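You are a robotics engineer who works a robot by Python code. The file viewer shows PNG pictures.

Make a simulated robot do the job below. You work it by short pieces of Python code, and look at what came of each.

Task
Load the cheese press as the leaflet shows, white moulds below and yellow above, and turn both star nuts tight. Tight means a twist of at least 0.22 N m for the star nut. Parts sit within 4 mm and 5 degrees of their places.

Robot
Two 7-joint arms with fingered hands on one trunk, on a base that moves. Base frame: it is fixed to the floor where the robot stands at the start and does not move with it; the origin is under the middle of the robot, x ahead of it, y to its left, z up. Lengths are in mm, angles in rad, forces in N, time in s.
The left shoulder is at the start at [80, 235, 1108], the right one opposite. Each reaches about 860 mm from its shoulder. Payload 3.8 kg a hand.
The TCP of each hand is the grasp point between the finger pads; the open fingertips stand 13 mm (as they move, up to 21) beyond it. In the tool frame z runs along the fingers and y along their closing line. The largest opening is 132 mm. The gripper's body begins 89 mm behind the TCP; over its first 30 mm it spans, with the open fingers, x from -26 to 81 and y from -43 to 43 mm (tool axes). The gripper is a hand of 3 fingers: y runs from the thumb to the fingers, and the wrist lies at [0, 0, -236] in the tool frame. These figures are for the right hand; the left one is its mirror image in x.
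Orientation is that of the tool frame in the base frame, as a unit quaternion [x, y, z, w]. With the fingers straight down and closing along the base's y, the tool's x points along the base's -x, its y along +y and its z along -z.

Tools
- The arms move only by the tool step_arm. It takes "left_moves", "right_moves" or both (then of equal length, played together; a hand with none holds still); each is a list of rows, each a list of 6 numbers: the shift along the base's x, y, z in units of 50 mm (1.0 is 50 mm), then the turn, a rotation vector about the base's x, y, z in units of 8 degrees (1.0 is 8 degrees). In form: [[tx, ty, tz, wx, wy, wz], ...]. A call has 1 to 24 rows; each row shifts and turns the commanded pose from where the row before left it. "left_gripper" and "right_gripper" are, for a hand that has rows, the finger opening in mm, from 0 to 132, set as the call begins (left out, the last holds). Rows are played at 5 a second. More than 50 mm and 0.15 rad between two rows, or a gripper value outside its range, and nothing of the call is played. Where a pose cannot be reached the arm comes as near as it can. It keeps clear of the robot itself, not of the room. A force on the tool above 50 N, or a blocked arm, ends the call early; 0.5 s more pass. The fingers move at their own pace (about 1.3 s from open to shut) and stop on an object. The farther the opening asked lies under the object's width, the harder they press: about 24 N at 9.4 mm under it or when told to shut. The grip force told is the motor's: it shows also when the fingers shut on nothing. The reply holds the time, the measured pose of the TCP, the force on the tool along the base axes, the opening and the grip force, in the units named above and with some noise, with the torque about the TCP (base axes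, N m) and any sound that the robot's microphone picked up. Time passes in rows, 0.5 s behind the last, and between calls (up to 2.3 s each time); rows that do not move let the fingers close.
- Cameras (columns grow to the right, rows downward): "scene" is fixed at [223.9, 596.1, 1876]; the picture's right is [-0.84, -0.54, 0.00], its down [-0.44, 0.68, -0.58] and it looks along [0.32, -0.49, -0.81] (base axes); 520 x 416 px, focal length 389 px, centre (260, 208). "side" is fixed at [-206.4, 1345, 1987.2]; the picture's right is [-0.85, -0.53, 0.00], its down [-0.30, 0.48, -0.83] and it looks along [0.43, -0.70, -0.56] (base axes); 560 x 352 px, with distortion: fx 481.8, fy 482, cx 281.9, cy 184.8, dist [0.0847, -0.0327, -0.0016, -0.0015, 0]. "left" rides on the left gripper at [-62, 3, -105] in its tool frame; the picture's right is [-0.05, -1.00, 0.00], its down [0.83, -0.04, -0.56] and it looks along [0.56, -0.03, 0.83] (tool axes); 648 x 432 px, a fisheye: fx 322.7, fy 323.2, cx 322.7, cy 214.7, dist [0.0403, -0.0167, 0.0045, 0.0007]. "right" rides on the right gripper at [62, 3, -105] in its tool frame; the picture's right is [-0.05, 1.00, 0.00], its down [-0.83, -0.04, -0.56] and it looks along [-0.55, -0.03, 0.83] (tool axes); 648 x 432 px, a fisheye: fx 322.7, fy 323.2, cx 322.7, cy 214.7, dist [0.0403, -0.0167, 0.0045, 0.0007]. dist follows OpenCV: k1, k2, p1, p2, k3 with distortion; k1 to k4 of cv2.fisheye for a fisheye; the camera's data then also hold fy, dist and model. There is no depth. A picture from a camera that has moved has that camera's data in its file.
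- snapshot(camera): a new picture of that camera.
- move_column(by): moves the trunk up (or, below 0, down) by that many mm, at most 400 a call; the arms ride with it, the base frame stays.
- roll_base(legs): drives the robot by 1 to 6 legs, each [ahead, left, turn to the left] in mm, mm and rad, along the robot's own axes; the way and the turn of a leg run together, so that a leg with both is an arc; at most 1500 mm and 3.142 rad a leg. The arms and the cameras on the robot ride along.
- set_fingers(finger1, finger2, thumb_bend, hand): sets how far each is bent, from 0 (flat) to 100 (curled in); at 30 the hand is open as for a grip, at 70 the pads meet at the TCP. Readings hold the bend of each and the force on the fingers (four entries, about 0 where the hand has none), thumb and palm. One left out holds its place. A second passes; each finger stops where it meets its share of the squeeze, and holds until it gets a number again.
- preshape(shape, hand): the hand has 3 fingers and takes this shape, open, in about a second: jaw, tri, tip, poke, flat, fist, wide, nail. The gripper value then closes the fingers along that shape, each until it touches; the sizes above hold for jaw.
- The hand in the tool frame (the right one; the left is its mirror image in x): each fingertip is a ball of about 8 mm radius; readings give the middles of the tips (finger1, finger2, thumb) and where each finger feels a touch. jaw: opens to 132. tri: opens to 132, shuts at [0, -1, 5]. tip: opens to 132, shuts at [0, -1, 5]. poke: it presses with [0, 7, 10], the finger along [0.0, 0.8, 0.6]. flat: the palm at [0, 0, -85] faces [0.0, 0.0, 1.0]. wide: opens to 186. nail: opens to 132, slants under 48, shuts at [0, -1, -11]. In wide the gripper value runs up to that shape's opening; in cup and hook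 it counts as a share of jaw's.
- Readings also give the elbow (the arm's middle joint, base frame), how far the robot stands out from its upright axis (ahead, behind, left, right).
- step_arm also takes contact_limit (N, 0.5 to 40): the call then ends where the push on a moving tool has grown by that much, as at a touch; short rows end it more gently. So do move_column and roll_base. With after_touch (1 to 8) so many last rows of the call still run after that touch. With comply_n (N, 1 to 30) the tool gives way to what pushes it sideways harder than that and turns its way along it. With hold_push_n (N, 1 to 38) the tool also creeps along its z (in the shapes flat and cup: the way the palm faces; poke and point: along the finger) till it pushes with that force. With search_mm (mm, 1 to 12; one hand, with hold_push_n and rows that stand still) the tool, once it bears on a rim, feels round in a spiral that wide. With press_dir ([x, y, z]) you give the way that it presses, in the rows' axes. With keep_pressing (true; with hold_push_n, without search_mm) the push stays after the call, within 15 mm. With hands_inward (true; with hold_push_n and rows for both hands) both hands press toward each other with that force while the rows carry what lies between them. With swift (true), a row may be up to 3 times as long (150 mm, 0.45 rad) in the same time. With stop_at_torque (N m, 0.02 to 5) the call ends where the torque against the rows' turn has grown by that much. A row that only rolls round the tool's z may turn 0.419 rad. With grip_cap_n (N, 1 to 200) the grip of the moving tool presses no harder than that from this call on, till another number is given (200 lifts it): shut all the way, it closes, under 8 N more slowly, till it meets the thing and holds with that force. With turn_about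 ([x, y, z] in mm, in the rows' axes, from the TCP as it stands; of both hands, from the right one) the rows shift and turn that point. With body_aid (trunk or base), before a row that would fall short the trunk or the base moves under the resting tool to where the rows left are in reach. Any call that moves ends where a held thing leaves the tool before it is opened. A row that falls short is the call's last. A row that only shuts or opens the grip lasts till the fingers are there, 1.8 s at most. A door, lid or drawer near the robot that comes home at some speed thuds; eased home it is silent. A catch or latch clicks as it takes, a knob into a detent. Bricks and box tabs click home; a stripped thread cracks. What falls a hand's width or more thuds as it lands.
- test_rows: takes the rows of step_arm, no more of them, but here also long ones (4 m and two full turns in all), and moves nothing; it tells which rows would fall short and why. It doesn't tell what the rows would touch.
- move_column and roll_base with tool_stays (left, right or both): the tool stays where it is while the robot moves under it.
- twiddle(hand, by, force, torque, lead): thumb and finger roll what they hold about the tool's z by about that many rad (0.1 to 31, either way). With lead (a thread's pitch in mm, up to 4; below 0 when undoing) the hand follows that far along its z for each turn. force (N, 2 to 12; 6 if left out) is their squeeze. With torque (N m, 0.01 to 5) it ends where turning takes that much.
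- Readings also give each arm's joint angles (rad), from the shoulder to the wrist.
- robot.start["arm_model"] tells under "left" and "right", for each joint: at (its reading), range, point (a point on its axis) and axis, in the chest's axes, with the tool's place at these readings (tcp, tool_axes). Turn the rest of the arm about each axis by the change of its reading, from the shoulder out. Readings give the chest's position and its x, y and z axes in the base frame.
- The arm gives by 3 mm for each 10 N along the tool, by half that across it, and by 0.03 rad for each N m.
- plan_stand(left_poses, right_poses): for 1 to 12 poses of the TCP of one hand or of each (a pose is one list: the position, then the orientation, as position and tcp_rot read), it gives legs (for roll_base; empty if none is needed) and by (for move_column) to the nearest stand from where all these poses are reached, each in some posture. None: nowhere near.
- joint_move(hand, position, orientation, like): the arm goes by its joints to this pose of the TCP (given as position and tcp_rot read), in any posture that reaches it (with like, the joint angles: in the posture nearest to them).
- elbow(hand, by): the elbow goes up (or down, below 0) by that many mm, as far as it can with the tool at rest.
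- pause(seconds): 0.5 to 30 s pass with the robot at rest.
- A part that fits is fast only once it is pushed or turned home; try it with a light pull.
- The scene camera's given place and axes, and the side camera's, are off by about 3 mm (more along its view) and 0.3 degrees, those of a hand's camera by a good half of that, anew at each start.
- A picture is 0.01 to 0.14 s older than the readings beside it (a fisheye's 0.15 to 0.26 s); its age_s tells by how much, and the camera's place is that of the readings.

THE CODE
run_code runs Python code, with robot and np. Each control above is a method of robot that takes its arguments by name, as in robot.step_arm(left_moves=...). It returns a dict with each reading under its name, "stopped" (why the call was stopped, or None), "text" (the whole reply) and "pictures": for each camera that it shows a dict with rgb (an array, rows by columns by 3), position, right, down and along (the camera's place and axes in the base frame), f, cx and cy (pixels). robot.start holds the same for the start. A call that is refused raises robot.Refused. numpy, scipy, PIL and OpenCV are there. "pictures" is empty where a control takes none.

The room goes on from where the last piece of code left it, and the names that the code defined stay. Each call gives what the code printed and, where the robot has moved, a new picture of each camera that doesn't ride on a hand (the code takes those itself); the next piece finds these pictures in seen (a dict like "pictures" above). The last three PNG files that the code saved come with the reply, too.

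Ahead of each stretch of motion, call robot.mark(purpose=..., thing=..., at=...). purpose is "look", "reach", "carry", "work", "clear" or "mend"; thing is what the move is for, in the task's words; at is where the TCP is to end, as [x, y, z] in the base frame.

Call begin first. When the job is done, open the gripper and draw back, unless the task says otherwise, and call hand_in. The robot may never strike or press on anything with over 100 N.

Request:
begin()

```text
The code runs in /workdir/runs/start0.
time: 0.0
left_position: [410.1, 154.7, 988.0]
left_tcp_rot: [0.0, 1.0, 0.0, 0.0]
left_contact_force: [-0.1, 0.3, -0.2]
left_moment: [-0.03, -0.04, -0.01]
left_finger_gap: 131.8
left_grasp_force: 0.1
left_shape: jaw
left_bend: [30.0, 30.0, 30.0]
left_finger forces: [0.0, 0.1, 0.0, 0.0, 0.0, 0.0]
left_fingertips: [[-12.0, 73.9, 5.4], [11.9, 73.6, 4.7], [0.0, -75.1, 4.2]]
left_joint angles: [1.874, 1.192, -0.995, 2.103, -1.295, 1.759, -0.188]
left_elbow: [329.0, 435.5, 1156.8]
right_position: [344.6, -139.1, 1205.4]
right_tcp_rot: [0.001, 1.0, 0.0, 0.0]
right_contact_force: [1.1, -0.1, -0.1]
right_moment: [-0.02, 0.0, -0.03]
right_finger_gap: 132.1
right_grasp_force: 0.1
right_shape: jaw
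right_bend: [30.0, 30.0, 30.0]
right_finger forces: [0.0, 0.0, 0.0, 0.0, 0.0, 0.1]
right_fingertips: [[11.1, 73.7, 5.5], [-11.9, 74.3, 5.0], [-0.2, -74.8, 4.2]]
right_joint angles: [2.494, 1.173, -1.065, 1.813, 2.325, -2.011, -0.117]
right_elbow: [291.7, -395.4, 1296.5]
trunk travel left (down, up): [-400.0, 82.0]
robot x, y, heading: [-1.2, 2.3, -0.005]
stands out: [498.0, 280.0, 503.0, 466.0]
chest position: [34.0, -0.6, 1102.1]
chest axes: [[0.9148, 0.0, -0.4039], [0.0, 1.0, 0.0], [0.4039, 0.0, 0.9148]]
at 0 s; pictures: scene, side
```

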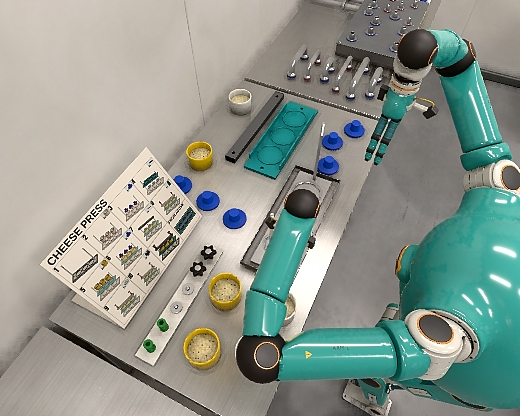

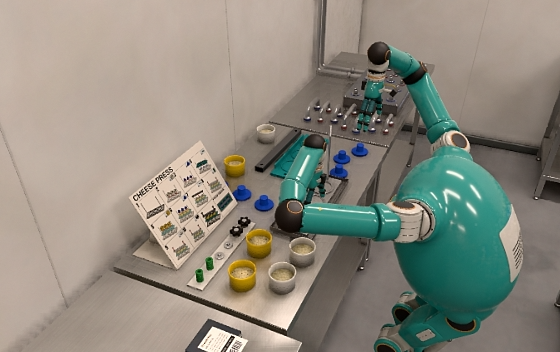

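```python
from PIL import Image
import cv2
print(robot.start.keys())
print(robot.start['arm_model'])
P={}
for c in ['scene','side','left','right']:
    r=robot.snapshot(camera=c)
    print(r.keys())
    p=r['pictures'][c]; P[c]=p
    print({k:v for k,v in p.items() if k!='rgb'})
def save(p,name,s=2,box=None):
    im=Image.fromarray(p['rgb'] if isinstance(p,dict) else p)
    if box: im=im.crop(box)
    im=im.resize((int(im.width*s),int(im.height*s)),Image.LANCZOS); im.save(name)
save(P['scene'],'a.png',5,(30,130,230,340))
save(P['left'],'b.png',2)
save(P['right'],'c.png',2)
```

```text
dict_keys(['stopped', 'text', 'time', 'left_position', 'left_tcp_rot', 'left_contact_force', 'left_moment', 'left_finger_gap', 'left_grasp_force', 'left_shape', 'left_bend', 'left_finger forces', 'left_fingertips', 'left_joint angles', 'left_elbow', 'right_position', 'right_tcp_rot', 'right_contact_force', 'right_moment', 'right_finger_gap', 'right_grasp_force', 'right_shape', 'right_bend', 'right_finger forces', 'right_fingertips', 'right_joint angles', 'right_elbow', 'trunk travel left (down, up)', 'robot x, y, heading', 'stands out', 'chest position', 'chest axes', 'pictures', 'arm_model'])
{'left': {'at': [1.87518, 1.19258, -0.99414, 2.10365, -1.29573, 1.75964, -0.18797], 'range': [[-1.15192, 2.96706], [-0.40143, 2.56563], [-2.56563, 2.56563], [0.03491, 2.51327], [-2.86234, 2.86234], [-2.00713, 2.00713], [-3.00197, 3.00197]], 'point': [[20.0, 173.9, 0.0], [39.5, 235.1, 25.3], [97.4, 301.6, 65.0], [246.0, 435.9, 173.1], [276.9, 350.8, 215.0], [295.5, 155.6, 264.9], [317.7, 155.5, 214.6]], 'axis': [[0.0, -0.9553, -0.2955], [-0.2997, -0.2819, 0.9114], [-0.5986, -0.6883, -0.4098], [0.6562, -0.128, -0.7436], [-0.0916, 0.9647, -0.247], [0.8991, 0.1868, 0.396], [-0.4033, 0.0013, 0.9151]], 'slides':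 [False, False, False, False, False, False, False], 'tcp': [390.8, 155.3, 48.7], 'tool_axes': [[-0.9151, 0.0, -0.4033], [0.0005, 1.0, -0.0011], [0.4033, -0.0013, -0.9151]]}, 'right': {'at': [2.49373, 1.17216, -1.06552, 1.81322, 2.32425, -2.0101, -0.11606], 'range': [[-1.15192, 2.96706], [-0.40143, 2.56563], [-2.56563, 2.56563], [0.03491, 2.51327], [-2.86234, 2.86234], [-2.00713, 2.00713], [-3.00197, 3.00197]], 'point': [[20.0, -173.9, 0.0], [32.3, -232.1, 35.0], [69.9, -288.2, 104.3], [158.0, -396.0, 284.4], [162.1, -321.5, 350.6], [146.9, -139.7, 438.2], [169.1, -139.7, 387.9]], 'axis': [[0.0, -0.9553, 0.2955], [0.7974, -0.1783, -0.5766], [0.3881, -0.58, 0.7162], [-0.9214, -0.2287, 0.3141], [-0.0753, 0.8982, 0.433], [0.9084, -0.1173, 0.4013], [0.4042, 0.0014, -0.9147]], 'slides': [False, False, False, False, False, False, False], 'tcp': [242.4, -139.4, 222.0], 'tool_axes': [[-0.9147, 0.0015, -0.4042], [0.0008, 1.0, 0.0019], [0.4042, 0.0014, -0.9147]]}}
dict_keys(['stopped', 'text', 'taken', 'pictures'])
{'position': array([ 223.9,  596.1, 1876. ]), 'right': array([-0.8391, -0.544 ,  0.    ]), 'down': array([-0.4426,  0.6827, -0.5814]), 'along': array([ 0.3163, -0.4879, -0.8136]), 'f': 389.2, 'cx': 260.0, 'cy': 208.0, 'age_s': 0.08}
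dict_keys(['stopped', 'text', 'taken', 'pictures'])
{'position': array([-206.4, 1345. , 1987.2]), 'right': array([-0.8506, -0.5258,  0.    ]), 'down': array([-0.297 ,  0.4805, -0.8252]), 'along': array([ 0.4339, -0.7019, -0.5649]), 'f': 481.8, 'cx': 281.9, 'cy': 184.8, 'fy': 482.0, 'dist': array([ 0.0847, -0.0327, -0.0016, -0.0015,  0.    ]), 'model': 'radial', 'age_s': 0.109}
dict_keys(['stopped', 'text', 'taken', 'pictures'])
{'position': array([ 472.3,  159.2, 1093. ]), 'right': array([ 0.0526, -0.9987,  0.0022]), 'down': array([-0.831 , -0.0425,  0.5548]), 'along': array([-0.5539, -0.0311, -0.832 ]), 'f': 322.7, 'cx': 322.7, 'cy': 214.7, 'fy': 323.2, 'dist': array([ 0.0403, -0.0167,  0.0045,  0.0007]), 'model': 'fisheye', 'age_s': 0.209}
dict_keys(['stopped', 'text', 'taken', 'pictures'])
{'position': array([ 283.3, -135.7, 1309.3]), 'right': array([0.0534, 0.9986, 0.0018]), 'down': array([ 0.8304, -0.0455,  0.5553]), 'along': array([ 0.5546, -0.0281, -0.8316]), 'f': 322.7, 'cx': 322.7, 'cy': 214.7, 'fy': 323.2, 'dist': array([ 0.0403, -0.0167,  0.0045,  0.0007]), 'model': 'fisheye', 'age_s': 0.193}
at 0 s; pictures: a.png, b.png, c.png
```

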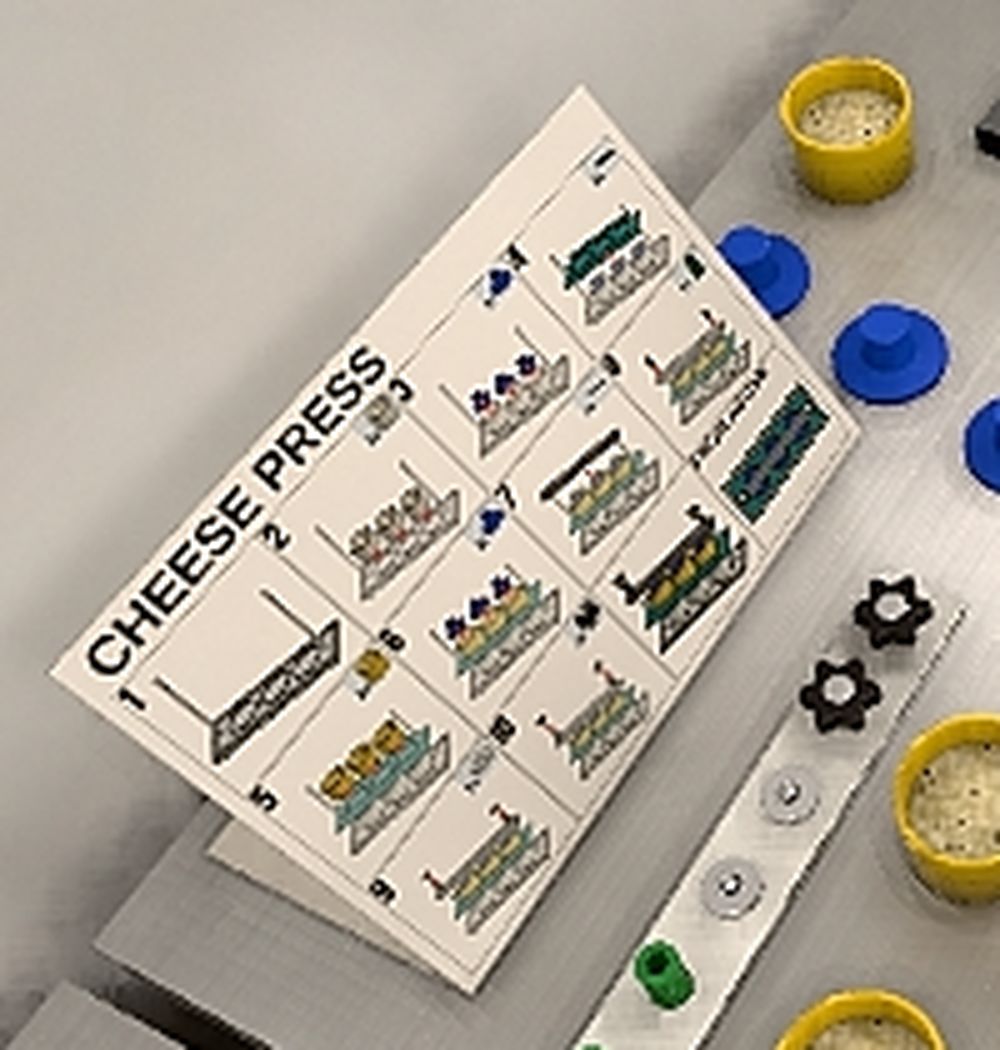

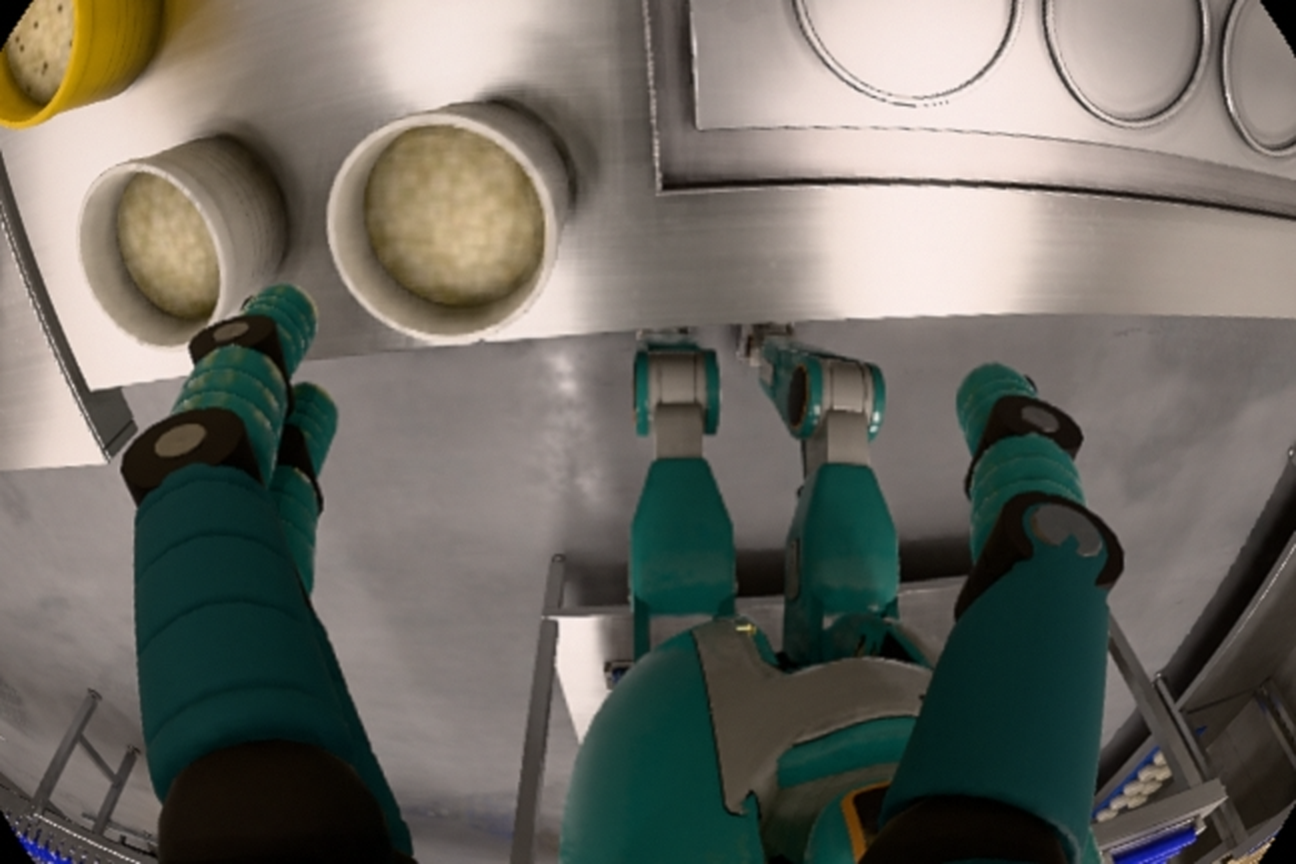

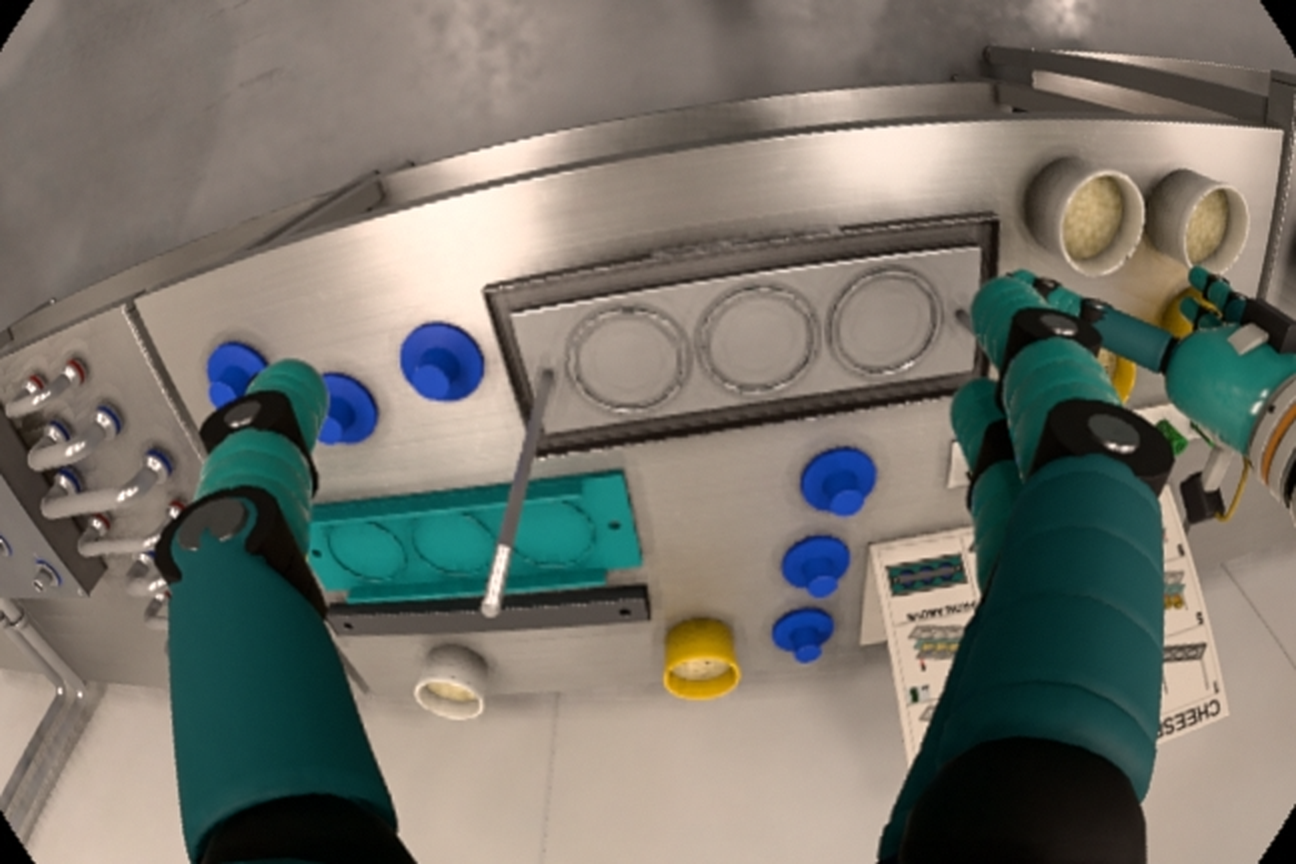

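```python
from scipy.spatial.transform import Rotation as Rot
def snap(c,n=1):
    ims=[]
    for i in range(n):
        p=robot.snapshot(camera=c)['pictures'][c]; ims.append(p['rgb'].astype(float))
    p=dict(p); p['rgb']=np.clip(np.mean(ims,0),0,255).astype(np.uint8); p['flt']=np.mean(ims,0)
    return p
def camR(p): return np.array([p['right'],p['down'],p['along']],float)
def proj(p,X):
    X=np.atleast_2d(np.array(X,float)); Y=(X-p['position'])@camR(p).T
    m=p.get('model'); fx=p['f']; fy=p.get('fy',fx)
    if m=='fisheye':
        r=np.hypot(Y[:,0],Y[:,1]); th=np.arctan2(r,Y[:,2]); k=p['dist']
        td=th*(1+k[0]*th**2+k[1]*th**4+k[2]*th**6+k[3]*th**8)
        s=td/np.maximum(r,1e-9); x=Y[:,0]*s; y=Y[:,1]*s
    else:
        x=Y[:,0]/Y[:,2]; y=Y[:,1]/Y[:,2]
        if m=='radial':
            k1,k2,p1,p2,k3=p['dist']; r2=x*x+y*y; g=1+k1*r2+k2*r2**2+k3*r2**3
            x,y=x*g+2*p1*x*y+p2*(r2+2*x*x), y*g+p1*(r2+2*y*y)+2*p2*x*y
    return np.stack([fx*x+p['cx'],fy*y+p['cy']],1)
def ray(p,uv):
    uv=np.atleast_2d(np.array(uv,float)); m=p.get('model'); fx=p['f']; fy=p.get('fy',fx)
    x=(uv[:,0]-p['cx'])/fx; y=(uv[:,1]-p['cy'])/fy
    if m=='fisheye':
        td=np.hypot(x,y); th=td.copy(); k=p['dist']
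        for i in range(20): th=td/(1+k[0]*th**2+k[1]*th**4+k[2]*th**6+k[3]*th**8)
        s=np.sin(th)/np.maximum(td,1e-9); D=np.stack([x*s,y*s,np.cos(th)],1)
    else:
        if m=='radial':
            k1,k2,p1,p2,k3=p['dist']; x0,y0=x.copy(),y.copy()
            for i in range(20):
                r2=x*x+y*y; g=1+k1*r2+k2*r2**2+k3*r2**3
                x,y=(x0-2*p1*x*y-p2*(r2+2*x*x))/g,(y0-p1*(r2+2*y*y)-2*p2*x*y)/g
        D=np.stack([x,y,np.ones_like(x)],1); D/=np.linalg.norm(D,axis=1)[:,None]
    return D@camR(p)
def onz(p,uv,z):
    D=ray(p,uv); t=(z-p['position'][2])/D[:,2]; return p['position']+D*t[:,None]
def tri(obs):
    A=np.zeros((3,3)); b=np.zeros(3)
    for p,uv in obs:
        d=ray(p,uv)[0]; M=np.eye(3)-np.outer(d,d); A+=M; b+=M@p['position']
    X=np.linalg.solve(A,b)
    return X,[np.round(proj(p,X)[0]-uv,1) for p,uv in obs]
S0={c:snap(c,8) for c in ['scene','side','left','right']}
src=np.float32([[40,264.5],[146.3,147],[202,216.5],[124.6,329]])
def rect(p,src,W,H):
    M=cv2.getPerspectiveTransform(np.float32(src),np.float32([[0,0],[W,0],[W,H],[0,H]]))
    return cv2.warpPerspective(p['rgb'],M,(W,H),flags=cv2.INTER_CUBIC)
save(rect(S0['scene'],src,1400,1000),'a.png',1)
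save(S0['scene'],'b.png',3)
save(S0['side'],'c.png',4,(100,100,420,320))
```

```text
at 0 s; pictures: a.png, b.png, c.png
```

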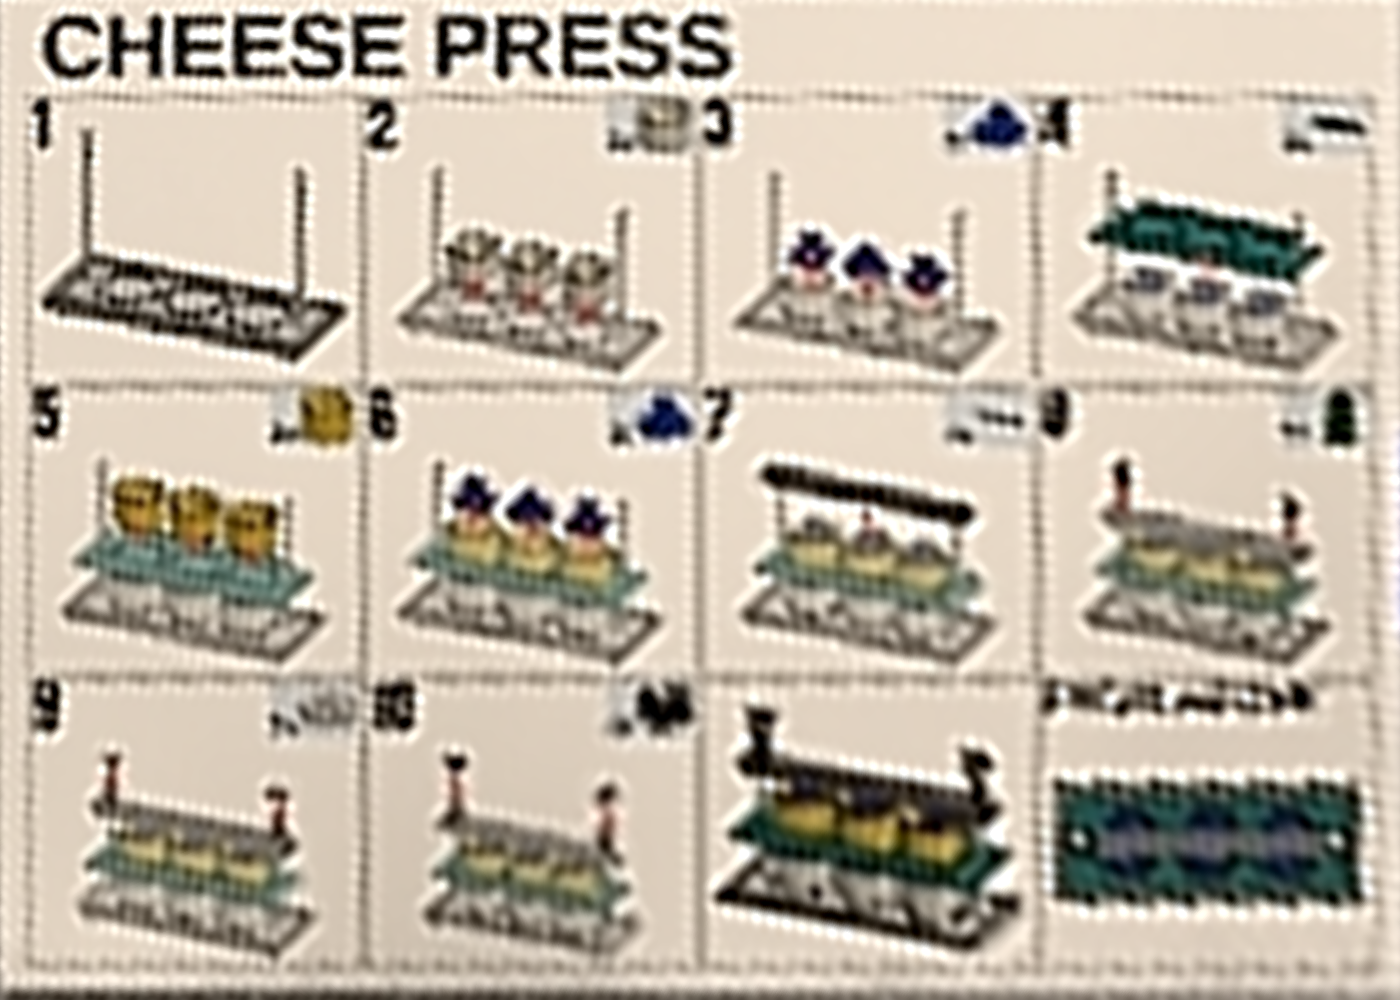

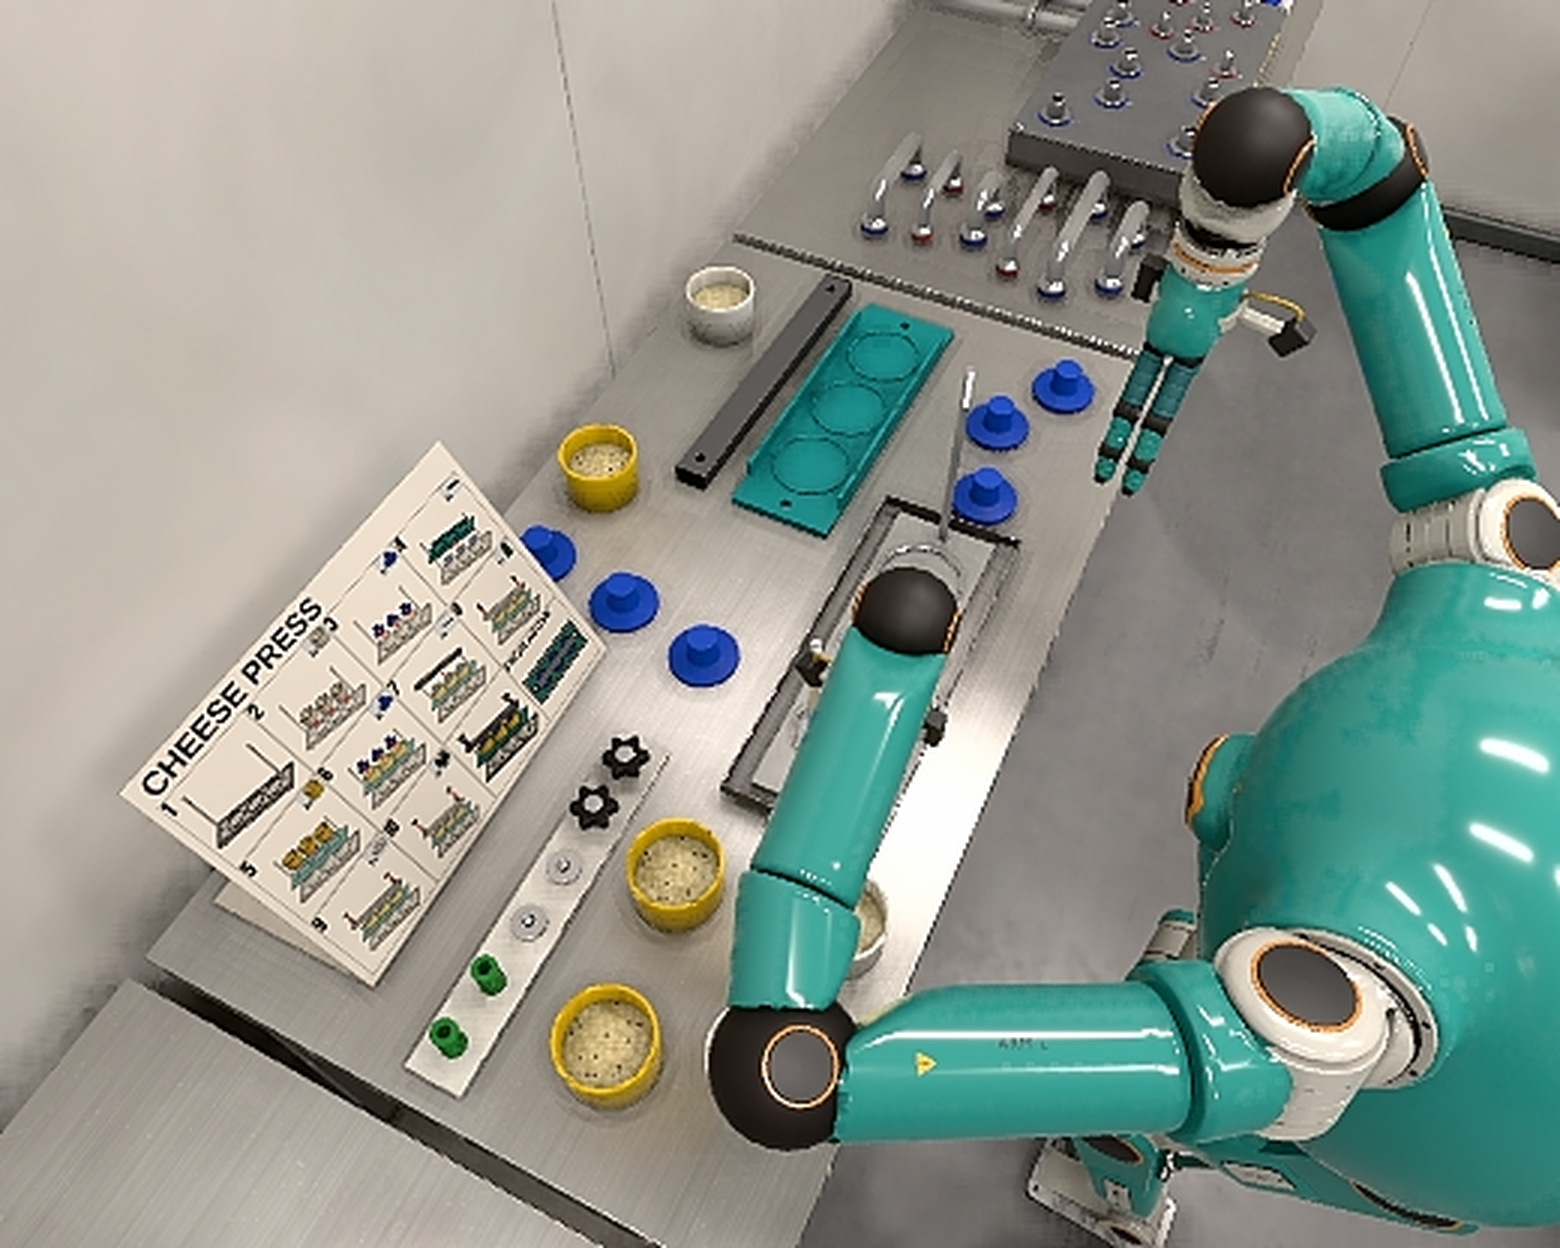

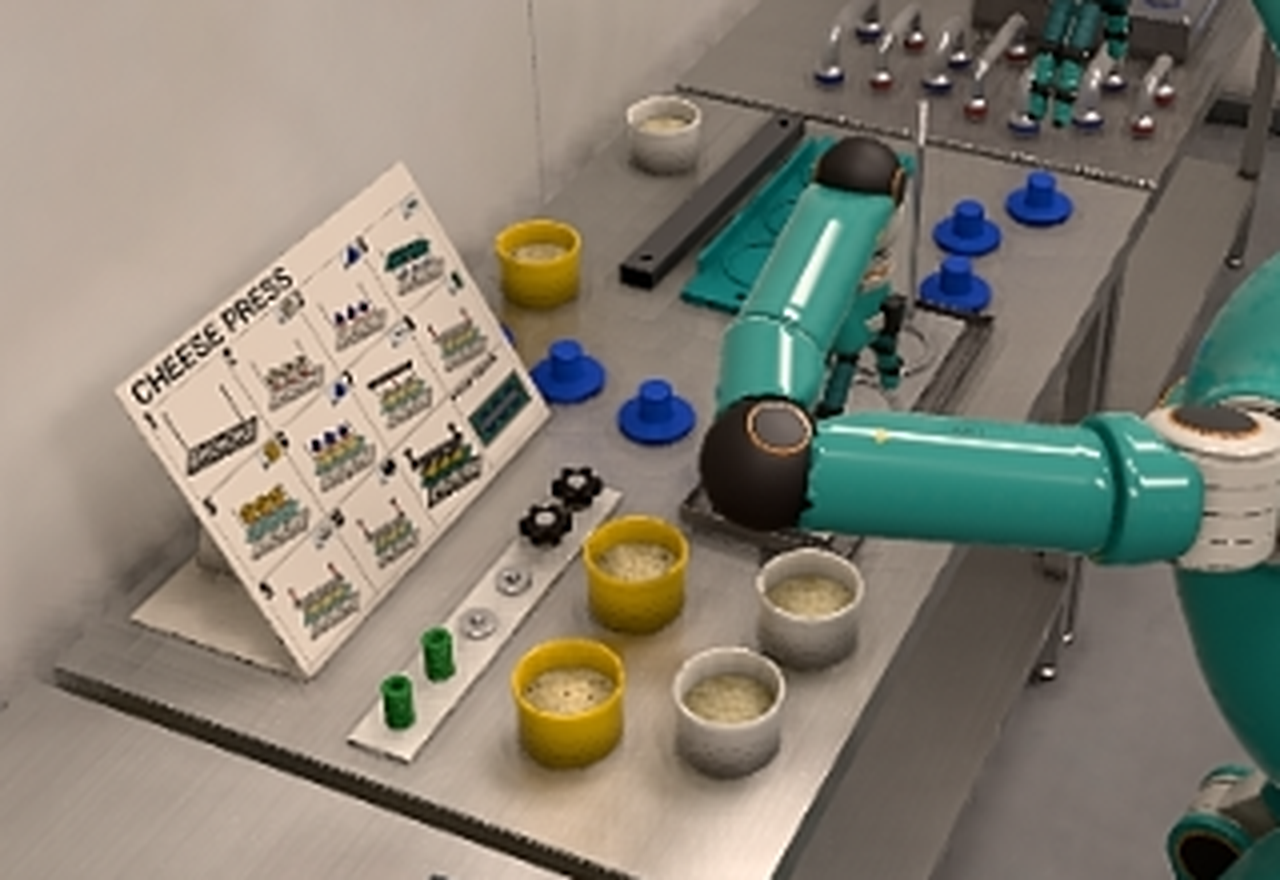

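```python
sc,sd,L0,R0=S0['scene'],S0['side'],S0['left'],S0['right']
def s3(x,y): return np.array([(x+.5)/3-.5,(y+.5)/3-.5])
def s4(x,y): return np.array([(x+.5)/4-.5+100,(y+.5)/4-.5+100])
def s2(x,y): return np.array([(x+.5)/2-.5,(y+.5)/2-.5])
np.set_printoptions(precision=1,suppress=True,linewidth=160)
print('rodtop R',tri([(sc,s3(971,372)),(sd,s4(923,103)),(R0,s2(490,608))]))
print('rodbase R',tri([(sc,s3(944,540)),(R0,s2(548,372))]))
print('tray corner far right',tri([(sc,s3(888,497)),(R0,s2(537,457))]))
print('tray corner near right',tri([(sc,s3(1020,543)),(sd,s4(993,317)),(R0,s2(484,287))]))
print('tray corner near left',tri([(L0,s2(657,194)),(R0,s2(999,214))]))
print('tray corner far left',tri([(sc,s3(722,787)),(sd,s4(682,507))]))
print('table corner near right',tri([(sd,s4(1157,186)),(R0,s2(133,297))]))
print('table corner near left',tri([(L0,s2(90,390)),(R0,s2(1283,129))]))
print('table corner far left',tri([(sc,s3(147,957)),(sd,s4(55,668))]))
print('bar hole L',tri([(sc,s3(700,457)),(sd,s4(646,257)),(R0,s2(625,611))]))
print('bar hole R',tri([(sc,s3(831,289)),(sd,s4(786,123)),(R0,s2(347,625))]))
print('plate hole L',tri([(sc,s3(786,504)),(R0,s2(614,525))]))
print('plate hole R',tri([(sc,s3(905,326)),(R0,s2(316,553))]))
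print('white far',tri([(sc,s3(720,291)),(sd,s4(664,115)),(R0,s2(450,697))]))
print('yellow far',tri([(sc,s3(597,456)),(sd,s4(538,243)),(R0,s2(702,677))]))
print('white1',tri([(sd,s4(810,584)),(R0,s2(1100,220)),(L0,s2(443,228))]))
print('white2',tri([(sd,s4(729,686)),(R0,s2(1214,228)),(L0,s2(160,255))]))
print('yellow1',tri([(sc,s3(675,864)),(sd,s4(636,551))]))
print('yellow2',tri([(sc,s3(606,1037)),(sd,s4(569,678))]))
for n,a,b,c in [('f1',(988,477),(957,263),(430,383)),('f2',(1000,405),(968,208),(330,428)),('f3',(1067,369),(1041,180),(224,394)),('f4',(703,638),(657,389),(847,502)),('f5',(622,585),(567,349),(823,584))]:
    print(n,tri([(sc,s3(*a)),(sd,s4(*b)),(R0,s2(*c))]))
for n,a,b in [('nut1',(626,756),(577,483)),('nut2',(594,804),(546,519)),('w1',(563,865),(513,579)),('w2',(529,921),(478,622)),('s1',(485,965),(437,636)),('s2',(445,1029),(397,683)),('strip',(459,1095),(408,759)),('strip',(405,1066),(349,741)),('strip',(668,756),(622,492)),
 ('lf tl',(120,793),(114,391)),('lf tr',(439,441),(401,161)),('lf br',(606,649),(551,412)),('lf bl',(374,987),(308,677))]:
    print(n,tri([(sc,s3(*a)),(sd,s4(*b))]))
```

```text
rodtop R (array([ 539.4, -232.1, 1089. ]), [array([-0.1,  0.2]), array([0.1, 0.1]), array([-0.4,  0.5])])
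rodbase R (array([ 535.6, -230.4,  837. ]), [array([-0., -0.]), array([-0., -0.])])
tray corner far right (array([ 622.8, -252.8,  836.8]), [array([0., 0.]), array([-0. ,  0.1])])
tray corner near right (array([ 458.9, -273.1,  836.2]), [array([0.1, 0.5]), array([0.3, 0. ]), array([-0.2,  1.5])])
tray corner near left (array([410.3, 150.9, 821.9]), [array([-0.3,  0.3]), array([-0.2,  0.2])])
tray corner far left (array([571.6, 169.5, 832.6]), [array([-0.2, -0.1]), array([0.2, 0.1])])
table corner near right (array([ 419.2, -633.6,  833.5]), [array([-0.7,  0. ]), array([-0.9, -1.2])])
table corner near left (array([287.7, 529.2, 794.7]), [array([ 0.5, -0.4]), array([0.4, 0. ])])
table corner far left (array([941.6, 598.5, 792.5]), [array([-0.8, -0.3]), array([0.6, 0.4])])
bar hole L (array([ 852.8, -190.1,  827. ]), [array([-0.1,  0.4]), array([0.1, 0.1]), array([-0.4,  0.6])])
bar hole R (array([ 881.7, -548.8,  828.4]), [array([0.4, 0.5]), array([-0.4, -0. ]), array([-0.7,  0.5])])
plate hole L (array([ 727.2, -191.6,  817.3]), [array([0.1, 0.2]), array([-0.1,  0.3])])
plate hole R (array([ 765.5, -549.7,  816.4]), [array([-0.1,  0.5]), array([-0.6,  0.6])])
white far (array([ 984.6, -427.7,  862.9]), [array([0.1, 0.2]), array([-0. ,  0.4]), array([-0.6,  1. ])])
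yellow far (array([ 938.1, -102.4,  862.2]), [array([ 0. , -0.6]), array([0. , 0.4]), array([ 0.2, -0.1])])
white1 (array([401.3, 229.9, 859.9]), [array([-0.4,  0.5]), array([0.2, 1.7]), array([2.6, 3.9])])
white2 (array([395.9, 370.9, 859.2]), [array([-0. ,  0.3]), array([-0.6,  1.3]), array([-0. ,  2.7])])
yellow1 (array([553.7, 271.1, 860.7]), [array([-0.4, -0.2]), array([0.3, 0.1])])
yellow2 (array([510.5, 431.9, 861.1]), [array([-0.7, -0.2]), array([0.5, 0.1])])
f1 (array([ 533. , -331.9,  849.8]), [array([-0.1,  0.5]), array([-0. , -0.2]), array([-0.6,  0.4])])
f2 (array([ 573.9, -443.9,  851.5]), [array([-0. ,  1.1]), array([ 0. , -0.1]), array([-1.3,  1.5])])
f3 (array([ 532.8, -555.5,  845.9]), [array([0.1, 1.1]), array([-0.2,  0. ]), array([-1.5,  1.7])])
f4 (array([686.4,  38.4, 845.7]), [array([-0.2, -0.1]), array([0.1, 0. ]), array([-0. , -0.2])])
f5 (array([803.8,  28.8, 845.4]), [array([-0.3, -0.1]), array([0.4, 0.3]), array([-0.1,  0.4])])
nut1 (array([672.9, 195.2, 836.1]), [array([-0.5, -0.2]), array([0.4, 0.2])])
nut2 (array([665.4, 255.8, 838. ]), [array([-0.4, -0.2]), array([0.3, 0.1])])
w1 (array([660.7, 315.6, 811.6]), [array([-0.3, -0.2]), array([0.2, 0.1])])
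w2 (array([651.7, 377.9, 812.1]), [array([-0.5, -0.2]), array([0.4, 0.2])])
s1 (array([644.7, 438.4, 846.9]), [array([-0.7, -0.2]), array([0.5, 0.2])])
s2 (array([635.9, 500.5, 848.3]), [array([-0.8, -0.2]), array([0.6, 0.2])])
strip (array([603. , 532.4, 806.5]), [array([-0.7, -0.2]), array([0.5, 0.2])])
strip (array([661. , 539.5, 802.3]), [array([-0.5, -0.2]), array([0.4, 0.2])])
strip (array([644.6, 163.3, 815.4]), [array([-0.2, -0.2]), array([0.2, 0.1])])
lf tl (array([ 884.1,  522.6, 1064.8]), [array([-0.8, -0.4]), array([0.5, 0.4])])
lf tr (array([ 933.7,  106.7, 1066.6]), [array([-0.3, -0.3]), array([0.2, 0.2])])
lf br (array([783.3,  89.7, 810.9]), [array([-0.2, -0.2]), array([0.1, 0.1])])
lf bl (array([734.3, 504.2, 807.6]), [array([-1.2, -0.4]), array([0.9, 0.4])])
at 0 s; pictures: none, as the robot has not moved
```

```python
def ortho(p,z,x0,x1,y0,y1,s=1.0,grid=50):
    # picture: up=+x, left=+y
    xs=np.arange(x1,x0,-1/s); ys=np.arange(y1,y0,-1/s)
    X,Y=np.meshgrid(xs,ys,indexing='ij')
    uv=proj(p,np.stack([X.ravel(),Y.ravel(),np.full(X.size,z)],1)).astype(np.float32)
    im=cv2.remap(p['rgb'],uv[:,0].reshape(X.shape),uv[:,1].reshape(X.shape),cv2.INTER_CUBIC)
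    im=np.ascontiguousarray(im)
    if grid:
        for gx in np.arange(np.ceil(x0/grid)*grid,x1,grid):
            r=int(round((x1-gx)*s)); cv2.putText(im,str(int(gx)),(2,r),0,.4,(255,0,0),1)
            for gy in np.arange(np.ceil(y0/grid)*grid,y1,grid):
                c=int(round((y1-gy)*s)); cv2.drawMarker(im,(c,r),(255,0,0),cv2.MARKER_CROSS,5,1)
        for gy in np.arange(np.ceil(y0/grid)*grid,y1,grid):
            cv2.putText(im,str(int(gy)),(int((y1-gy)*s)-10,12),0,.4,(255,0,0),1)
    return im
save(ortho(sc,805,250,1100,-700,650,1.1),'a.png',1)
save(ortho(R0,820,300,950,-650,300,1.6),'b.png',1)
save(sc,'c.png',8,(350,20,470,170))
def Rz(a): return Rot.from_euler('z',a,degrees=True)
DOWN=Rot.from_quat([0,1,0,0])
def pose(p,R): return list(map(float,p))+list(map(float,R.as_quat()))
for nm,pp in [('W3',(985,-428,850)),('Y3',(938,-102,850)),('bar',(867,-370,820)),('plate',(746,-370,820)),('f',(533,-555,840))]:
    for a in [0,90,180,270]:
        print(nm,a,robot.plan_stand(right_poses=[pose(pp,Rz(a-7)*DOWN)]))
```

```text
W3 0 {'stopped': None, 'text': 'legs: [[300.0, -300.0, 0.0], [0.0, 0.0, 0.524]]\nby: 0.0', 'legs': [[300.0, -300.0, 0.0], [0.0, 0.0, 0.524]], 'by': 0.0, 'pictures': {}}
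W3 90 {'stopped': None, 'text': 'legs: [[300.0, -300.0, 0.0], [0.0, 0.0, 0.524]]\nby: 0.0', 'legs': [[300.0, -300.0, 0.0], [0.0, 0.0, 0.524]], 'by': 0.0, 'pictures': {}}
W3 180 {'stopped': None, 'text': 'legs: [[300.0, -300.0, 0.0], [0.0, 0.0, 0.524]]\nby: 0.0', 'legs': [[300.0, -300.0, 0.0], [0.0, 0.0, 0.524]], 'by': 0.0, 'pictures': {}}
W3 270 {'stopped': None, 'text': 'legs: [[300.0, -300.0, 0.0], [0.0, 0.0, 0.524]]\nby: 0.0', 'legs': [[300.0, -300.0, 0.0], [0.0, 0.0, 0.524]], 'by': 0.0, 'pictures': {}}
Y3 0 {'stopped': None, 'text': 'legs: [[225.0, 0.0, 0.0], [0.0, 0.0, 1.047]]\nby: 0.0', 'legs': [[225.0, 0.0, 0.0], [0.0, 0.0, 1.047]], 'by': 0.0, 'pictures': {}}
Y3 90 {'stopped': None, 'text': 'legs: [[225.0, 0.0, 0.0], [0.0, 0.0, 1.047]]\nby: 0.0', 'legs': [[225.0, 0.0, 0.0], [0.0, 0.0, 1.047]], 'by': 0.0, 'pictures': {}}
Y3 180 {'stopped': None, 'text': 'legs: [[225.0, 0.0, 0.0], [0.0, 0.0, 1.047]]\nby: 0.0', 'legs': [[225.0, 0.0, 0.0], [0.0, 0.0, 1.047]], 'by': 0.0, 'pictures': {}}
Y3 270 {'stopped': None, 'text': 'legs: [[225.0, 0.0, 0.0], [0.0, 0.0, 1.047]]\nby: 0.0', 'legs': [[225.0, 0.0, 0.0], [0.0, 0.0, 1.047]], 'by': 0.0, 'pictures': {}}
bar 0 {'stopped': None, 'text': 'legs: [[300.0, -150.0, 0.0]]\nby: 0.0', 'legs': [[300.0, -150.0, 0.0]], 'by': 0.0, 'pictures': {}}
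bar 90 {'stopped': None, 'text': 'legs: [[300.0, -150.0, 0.0]]\nby: 0.0', 'legs': [[300.0, -150.0, 0.0]], 'by': 0.0, 'pictures': {}}
bar 180 {'stopped': None, 'text': 'legs: [[300.0, -150.0, 0.0]]\nby: 0.0', 'legs': [[300.0, -150.0, 0.0]], 'by': 0.0, 'pictures': {}}
bar 270 {'stopped': None, 'text': 'legs: [[300.0, -150.0, 0.0]]\nby: 0.0', 'legs': [[300.0, -150.0, 0.0]], 'by': 0.0, 'pictures': {}}
plate 0 {'stopped': None, 'text': 'legs: [[225.0, 0.0, 0.0]]\nby: 0.0', 'legs': [[225.0, 0.0, 0.0]], 'by': 0.0, 'pictures': {}}
plate 90 {'stopped': None, 'text': 'legs: [[225.0, 0.0, 0.0]]\nby: 0.0', 'legs': [[225.0, 0.0, 0.0]], 'by': 0.0, 'pictures': {}}
plate 180 {'stopped': None, 'text': 'legs: [[225.0, 0.0, 0.0]]\nby: 0.0', 'legs': [[225.0, 0.0, 0.0]], 'by': 0.0, 'pictures': {}}
plate 270 {'stopped': None, 'text': 'legs: [[225.0, 0.0, 0.0]]\nby: 0.0', 'legs': [[225.0, 0.0, 0.0]], 'by': 0.0, 'pictures': {}}
f 0 {'stopped': None, 'text': 'legs: [[75.0, 0.0, 0.0]]\nby: 0.0', 'legs': [[75.0, 0.0, 0.0]], 'by': 0.0, 'pictures': {}}
f 90 {'stopped': None, 'text': 'legs: [[75.0, 0.0, 0.0]]\nby: 0.0', 'legs': [[75.0, 0.0, 0.0]], 'by': 0.0, 'pictures': {}}
f 180 {'stopped': None, 'text': 'legs: [[75.0, 0.0, 0.0]]\nby: 0.0', 'legs': [[75.0, 0.0, 0.0]], 'by': 0.0, 'pictures': {}}
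f 270 {'stopped': None, 'text': 'legs: [[75.0, 0.0, 0.0]]\nby: 0.0', 'legs': [[75.0, 0.0, 0.0]], 'by': 0.0, 'pictures': {}}
at 0 s; pictures: scene, side, a.png, b.png, c.png
```

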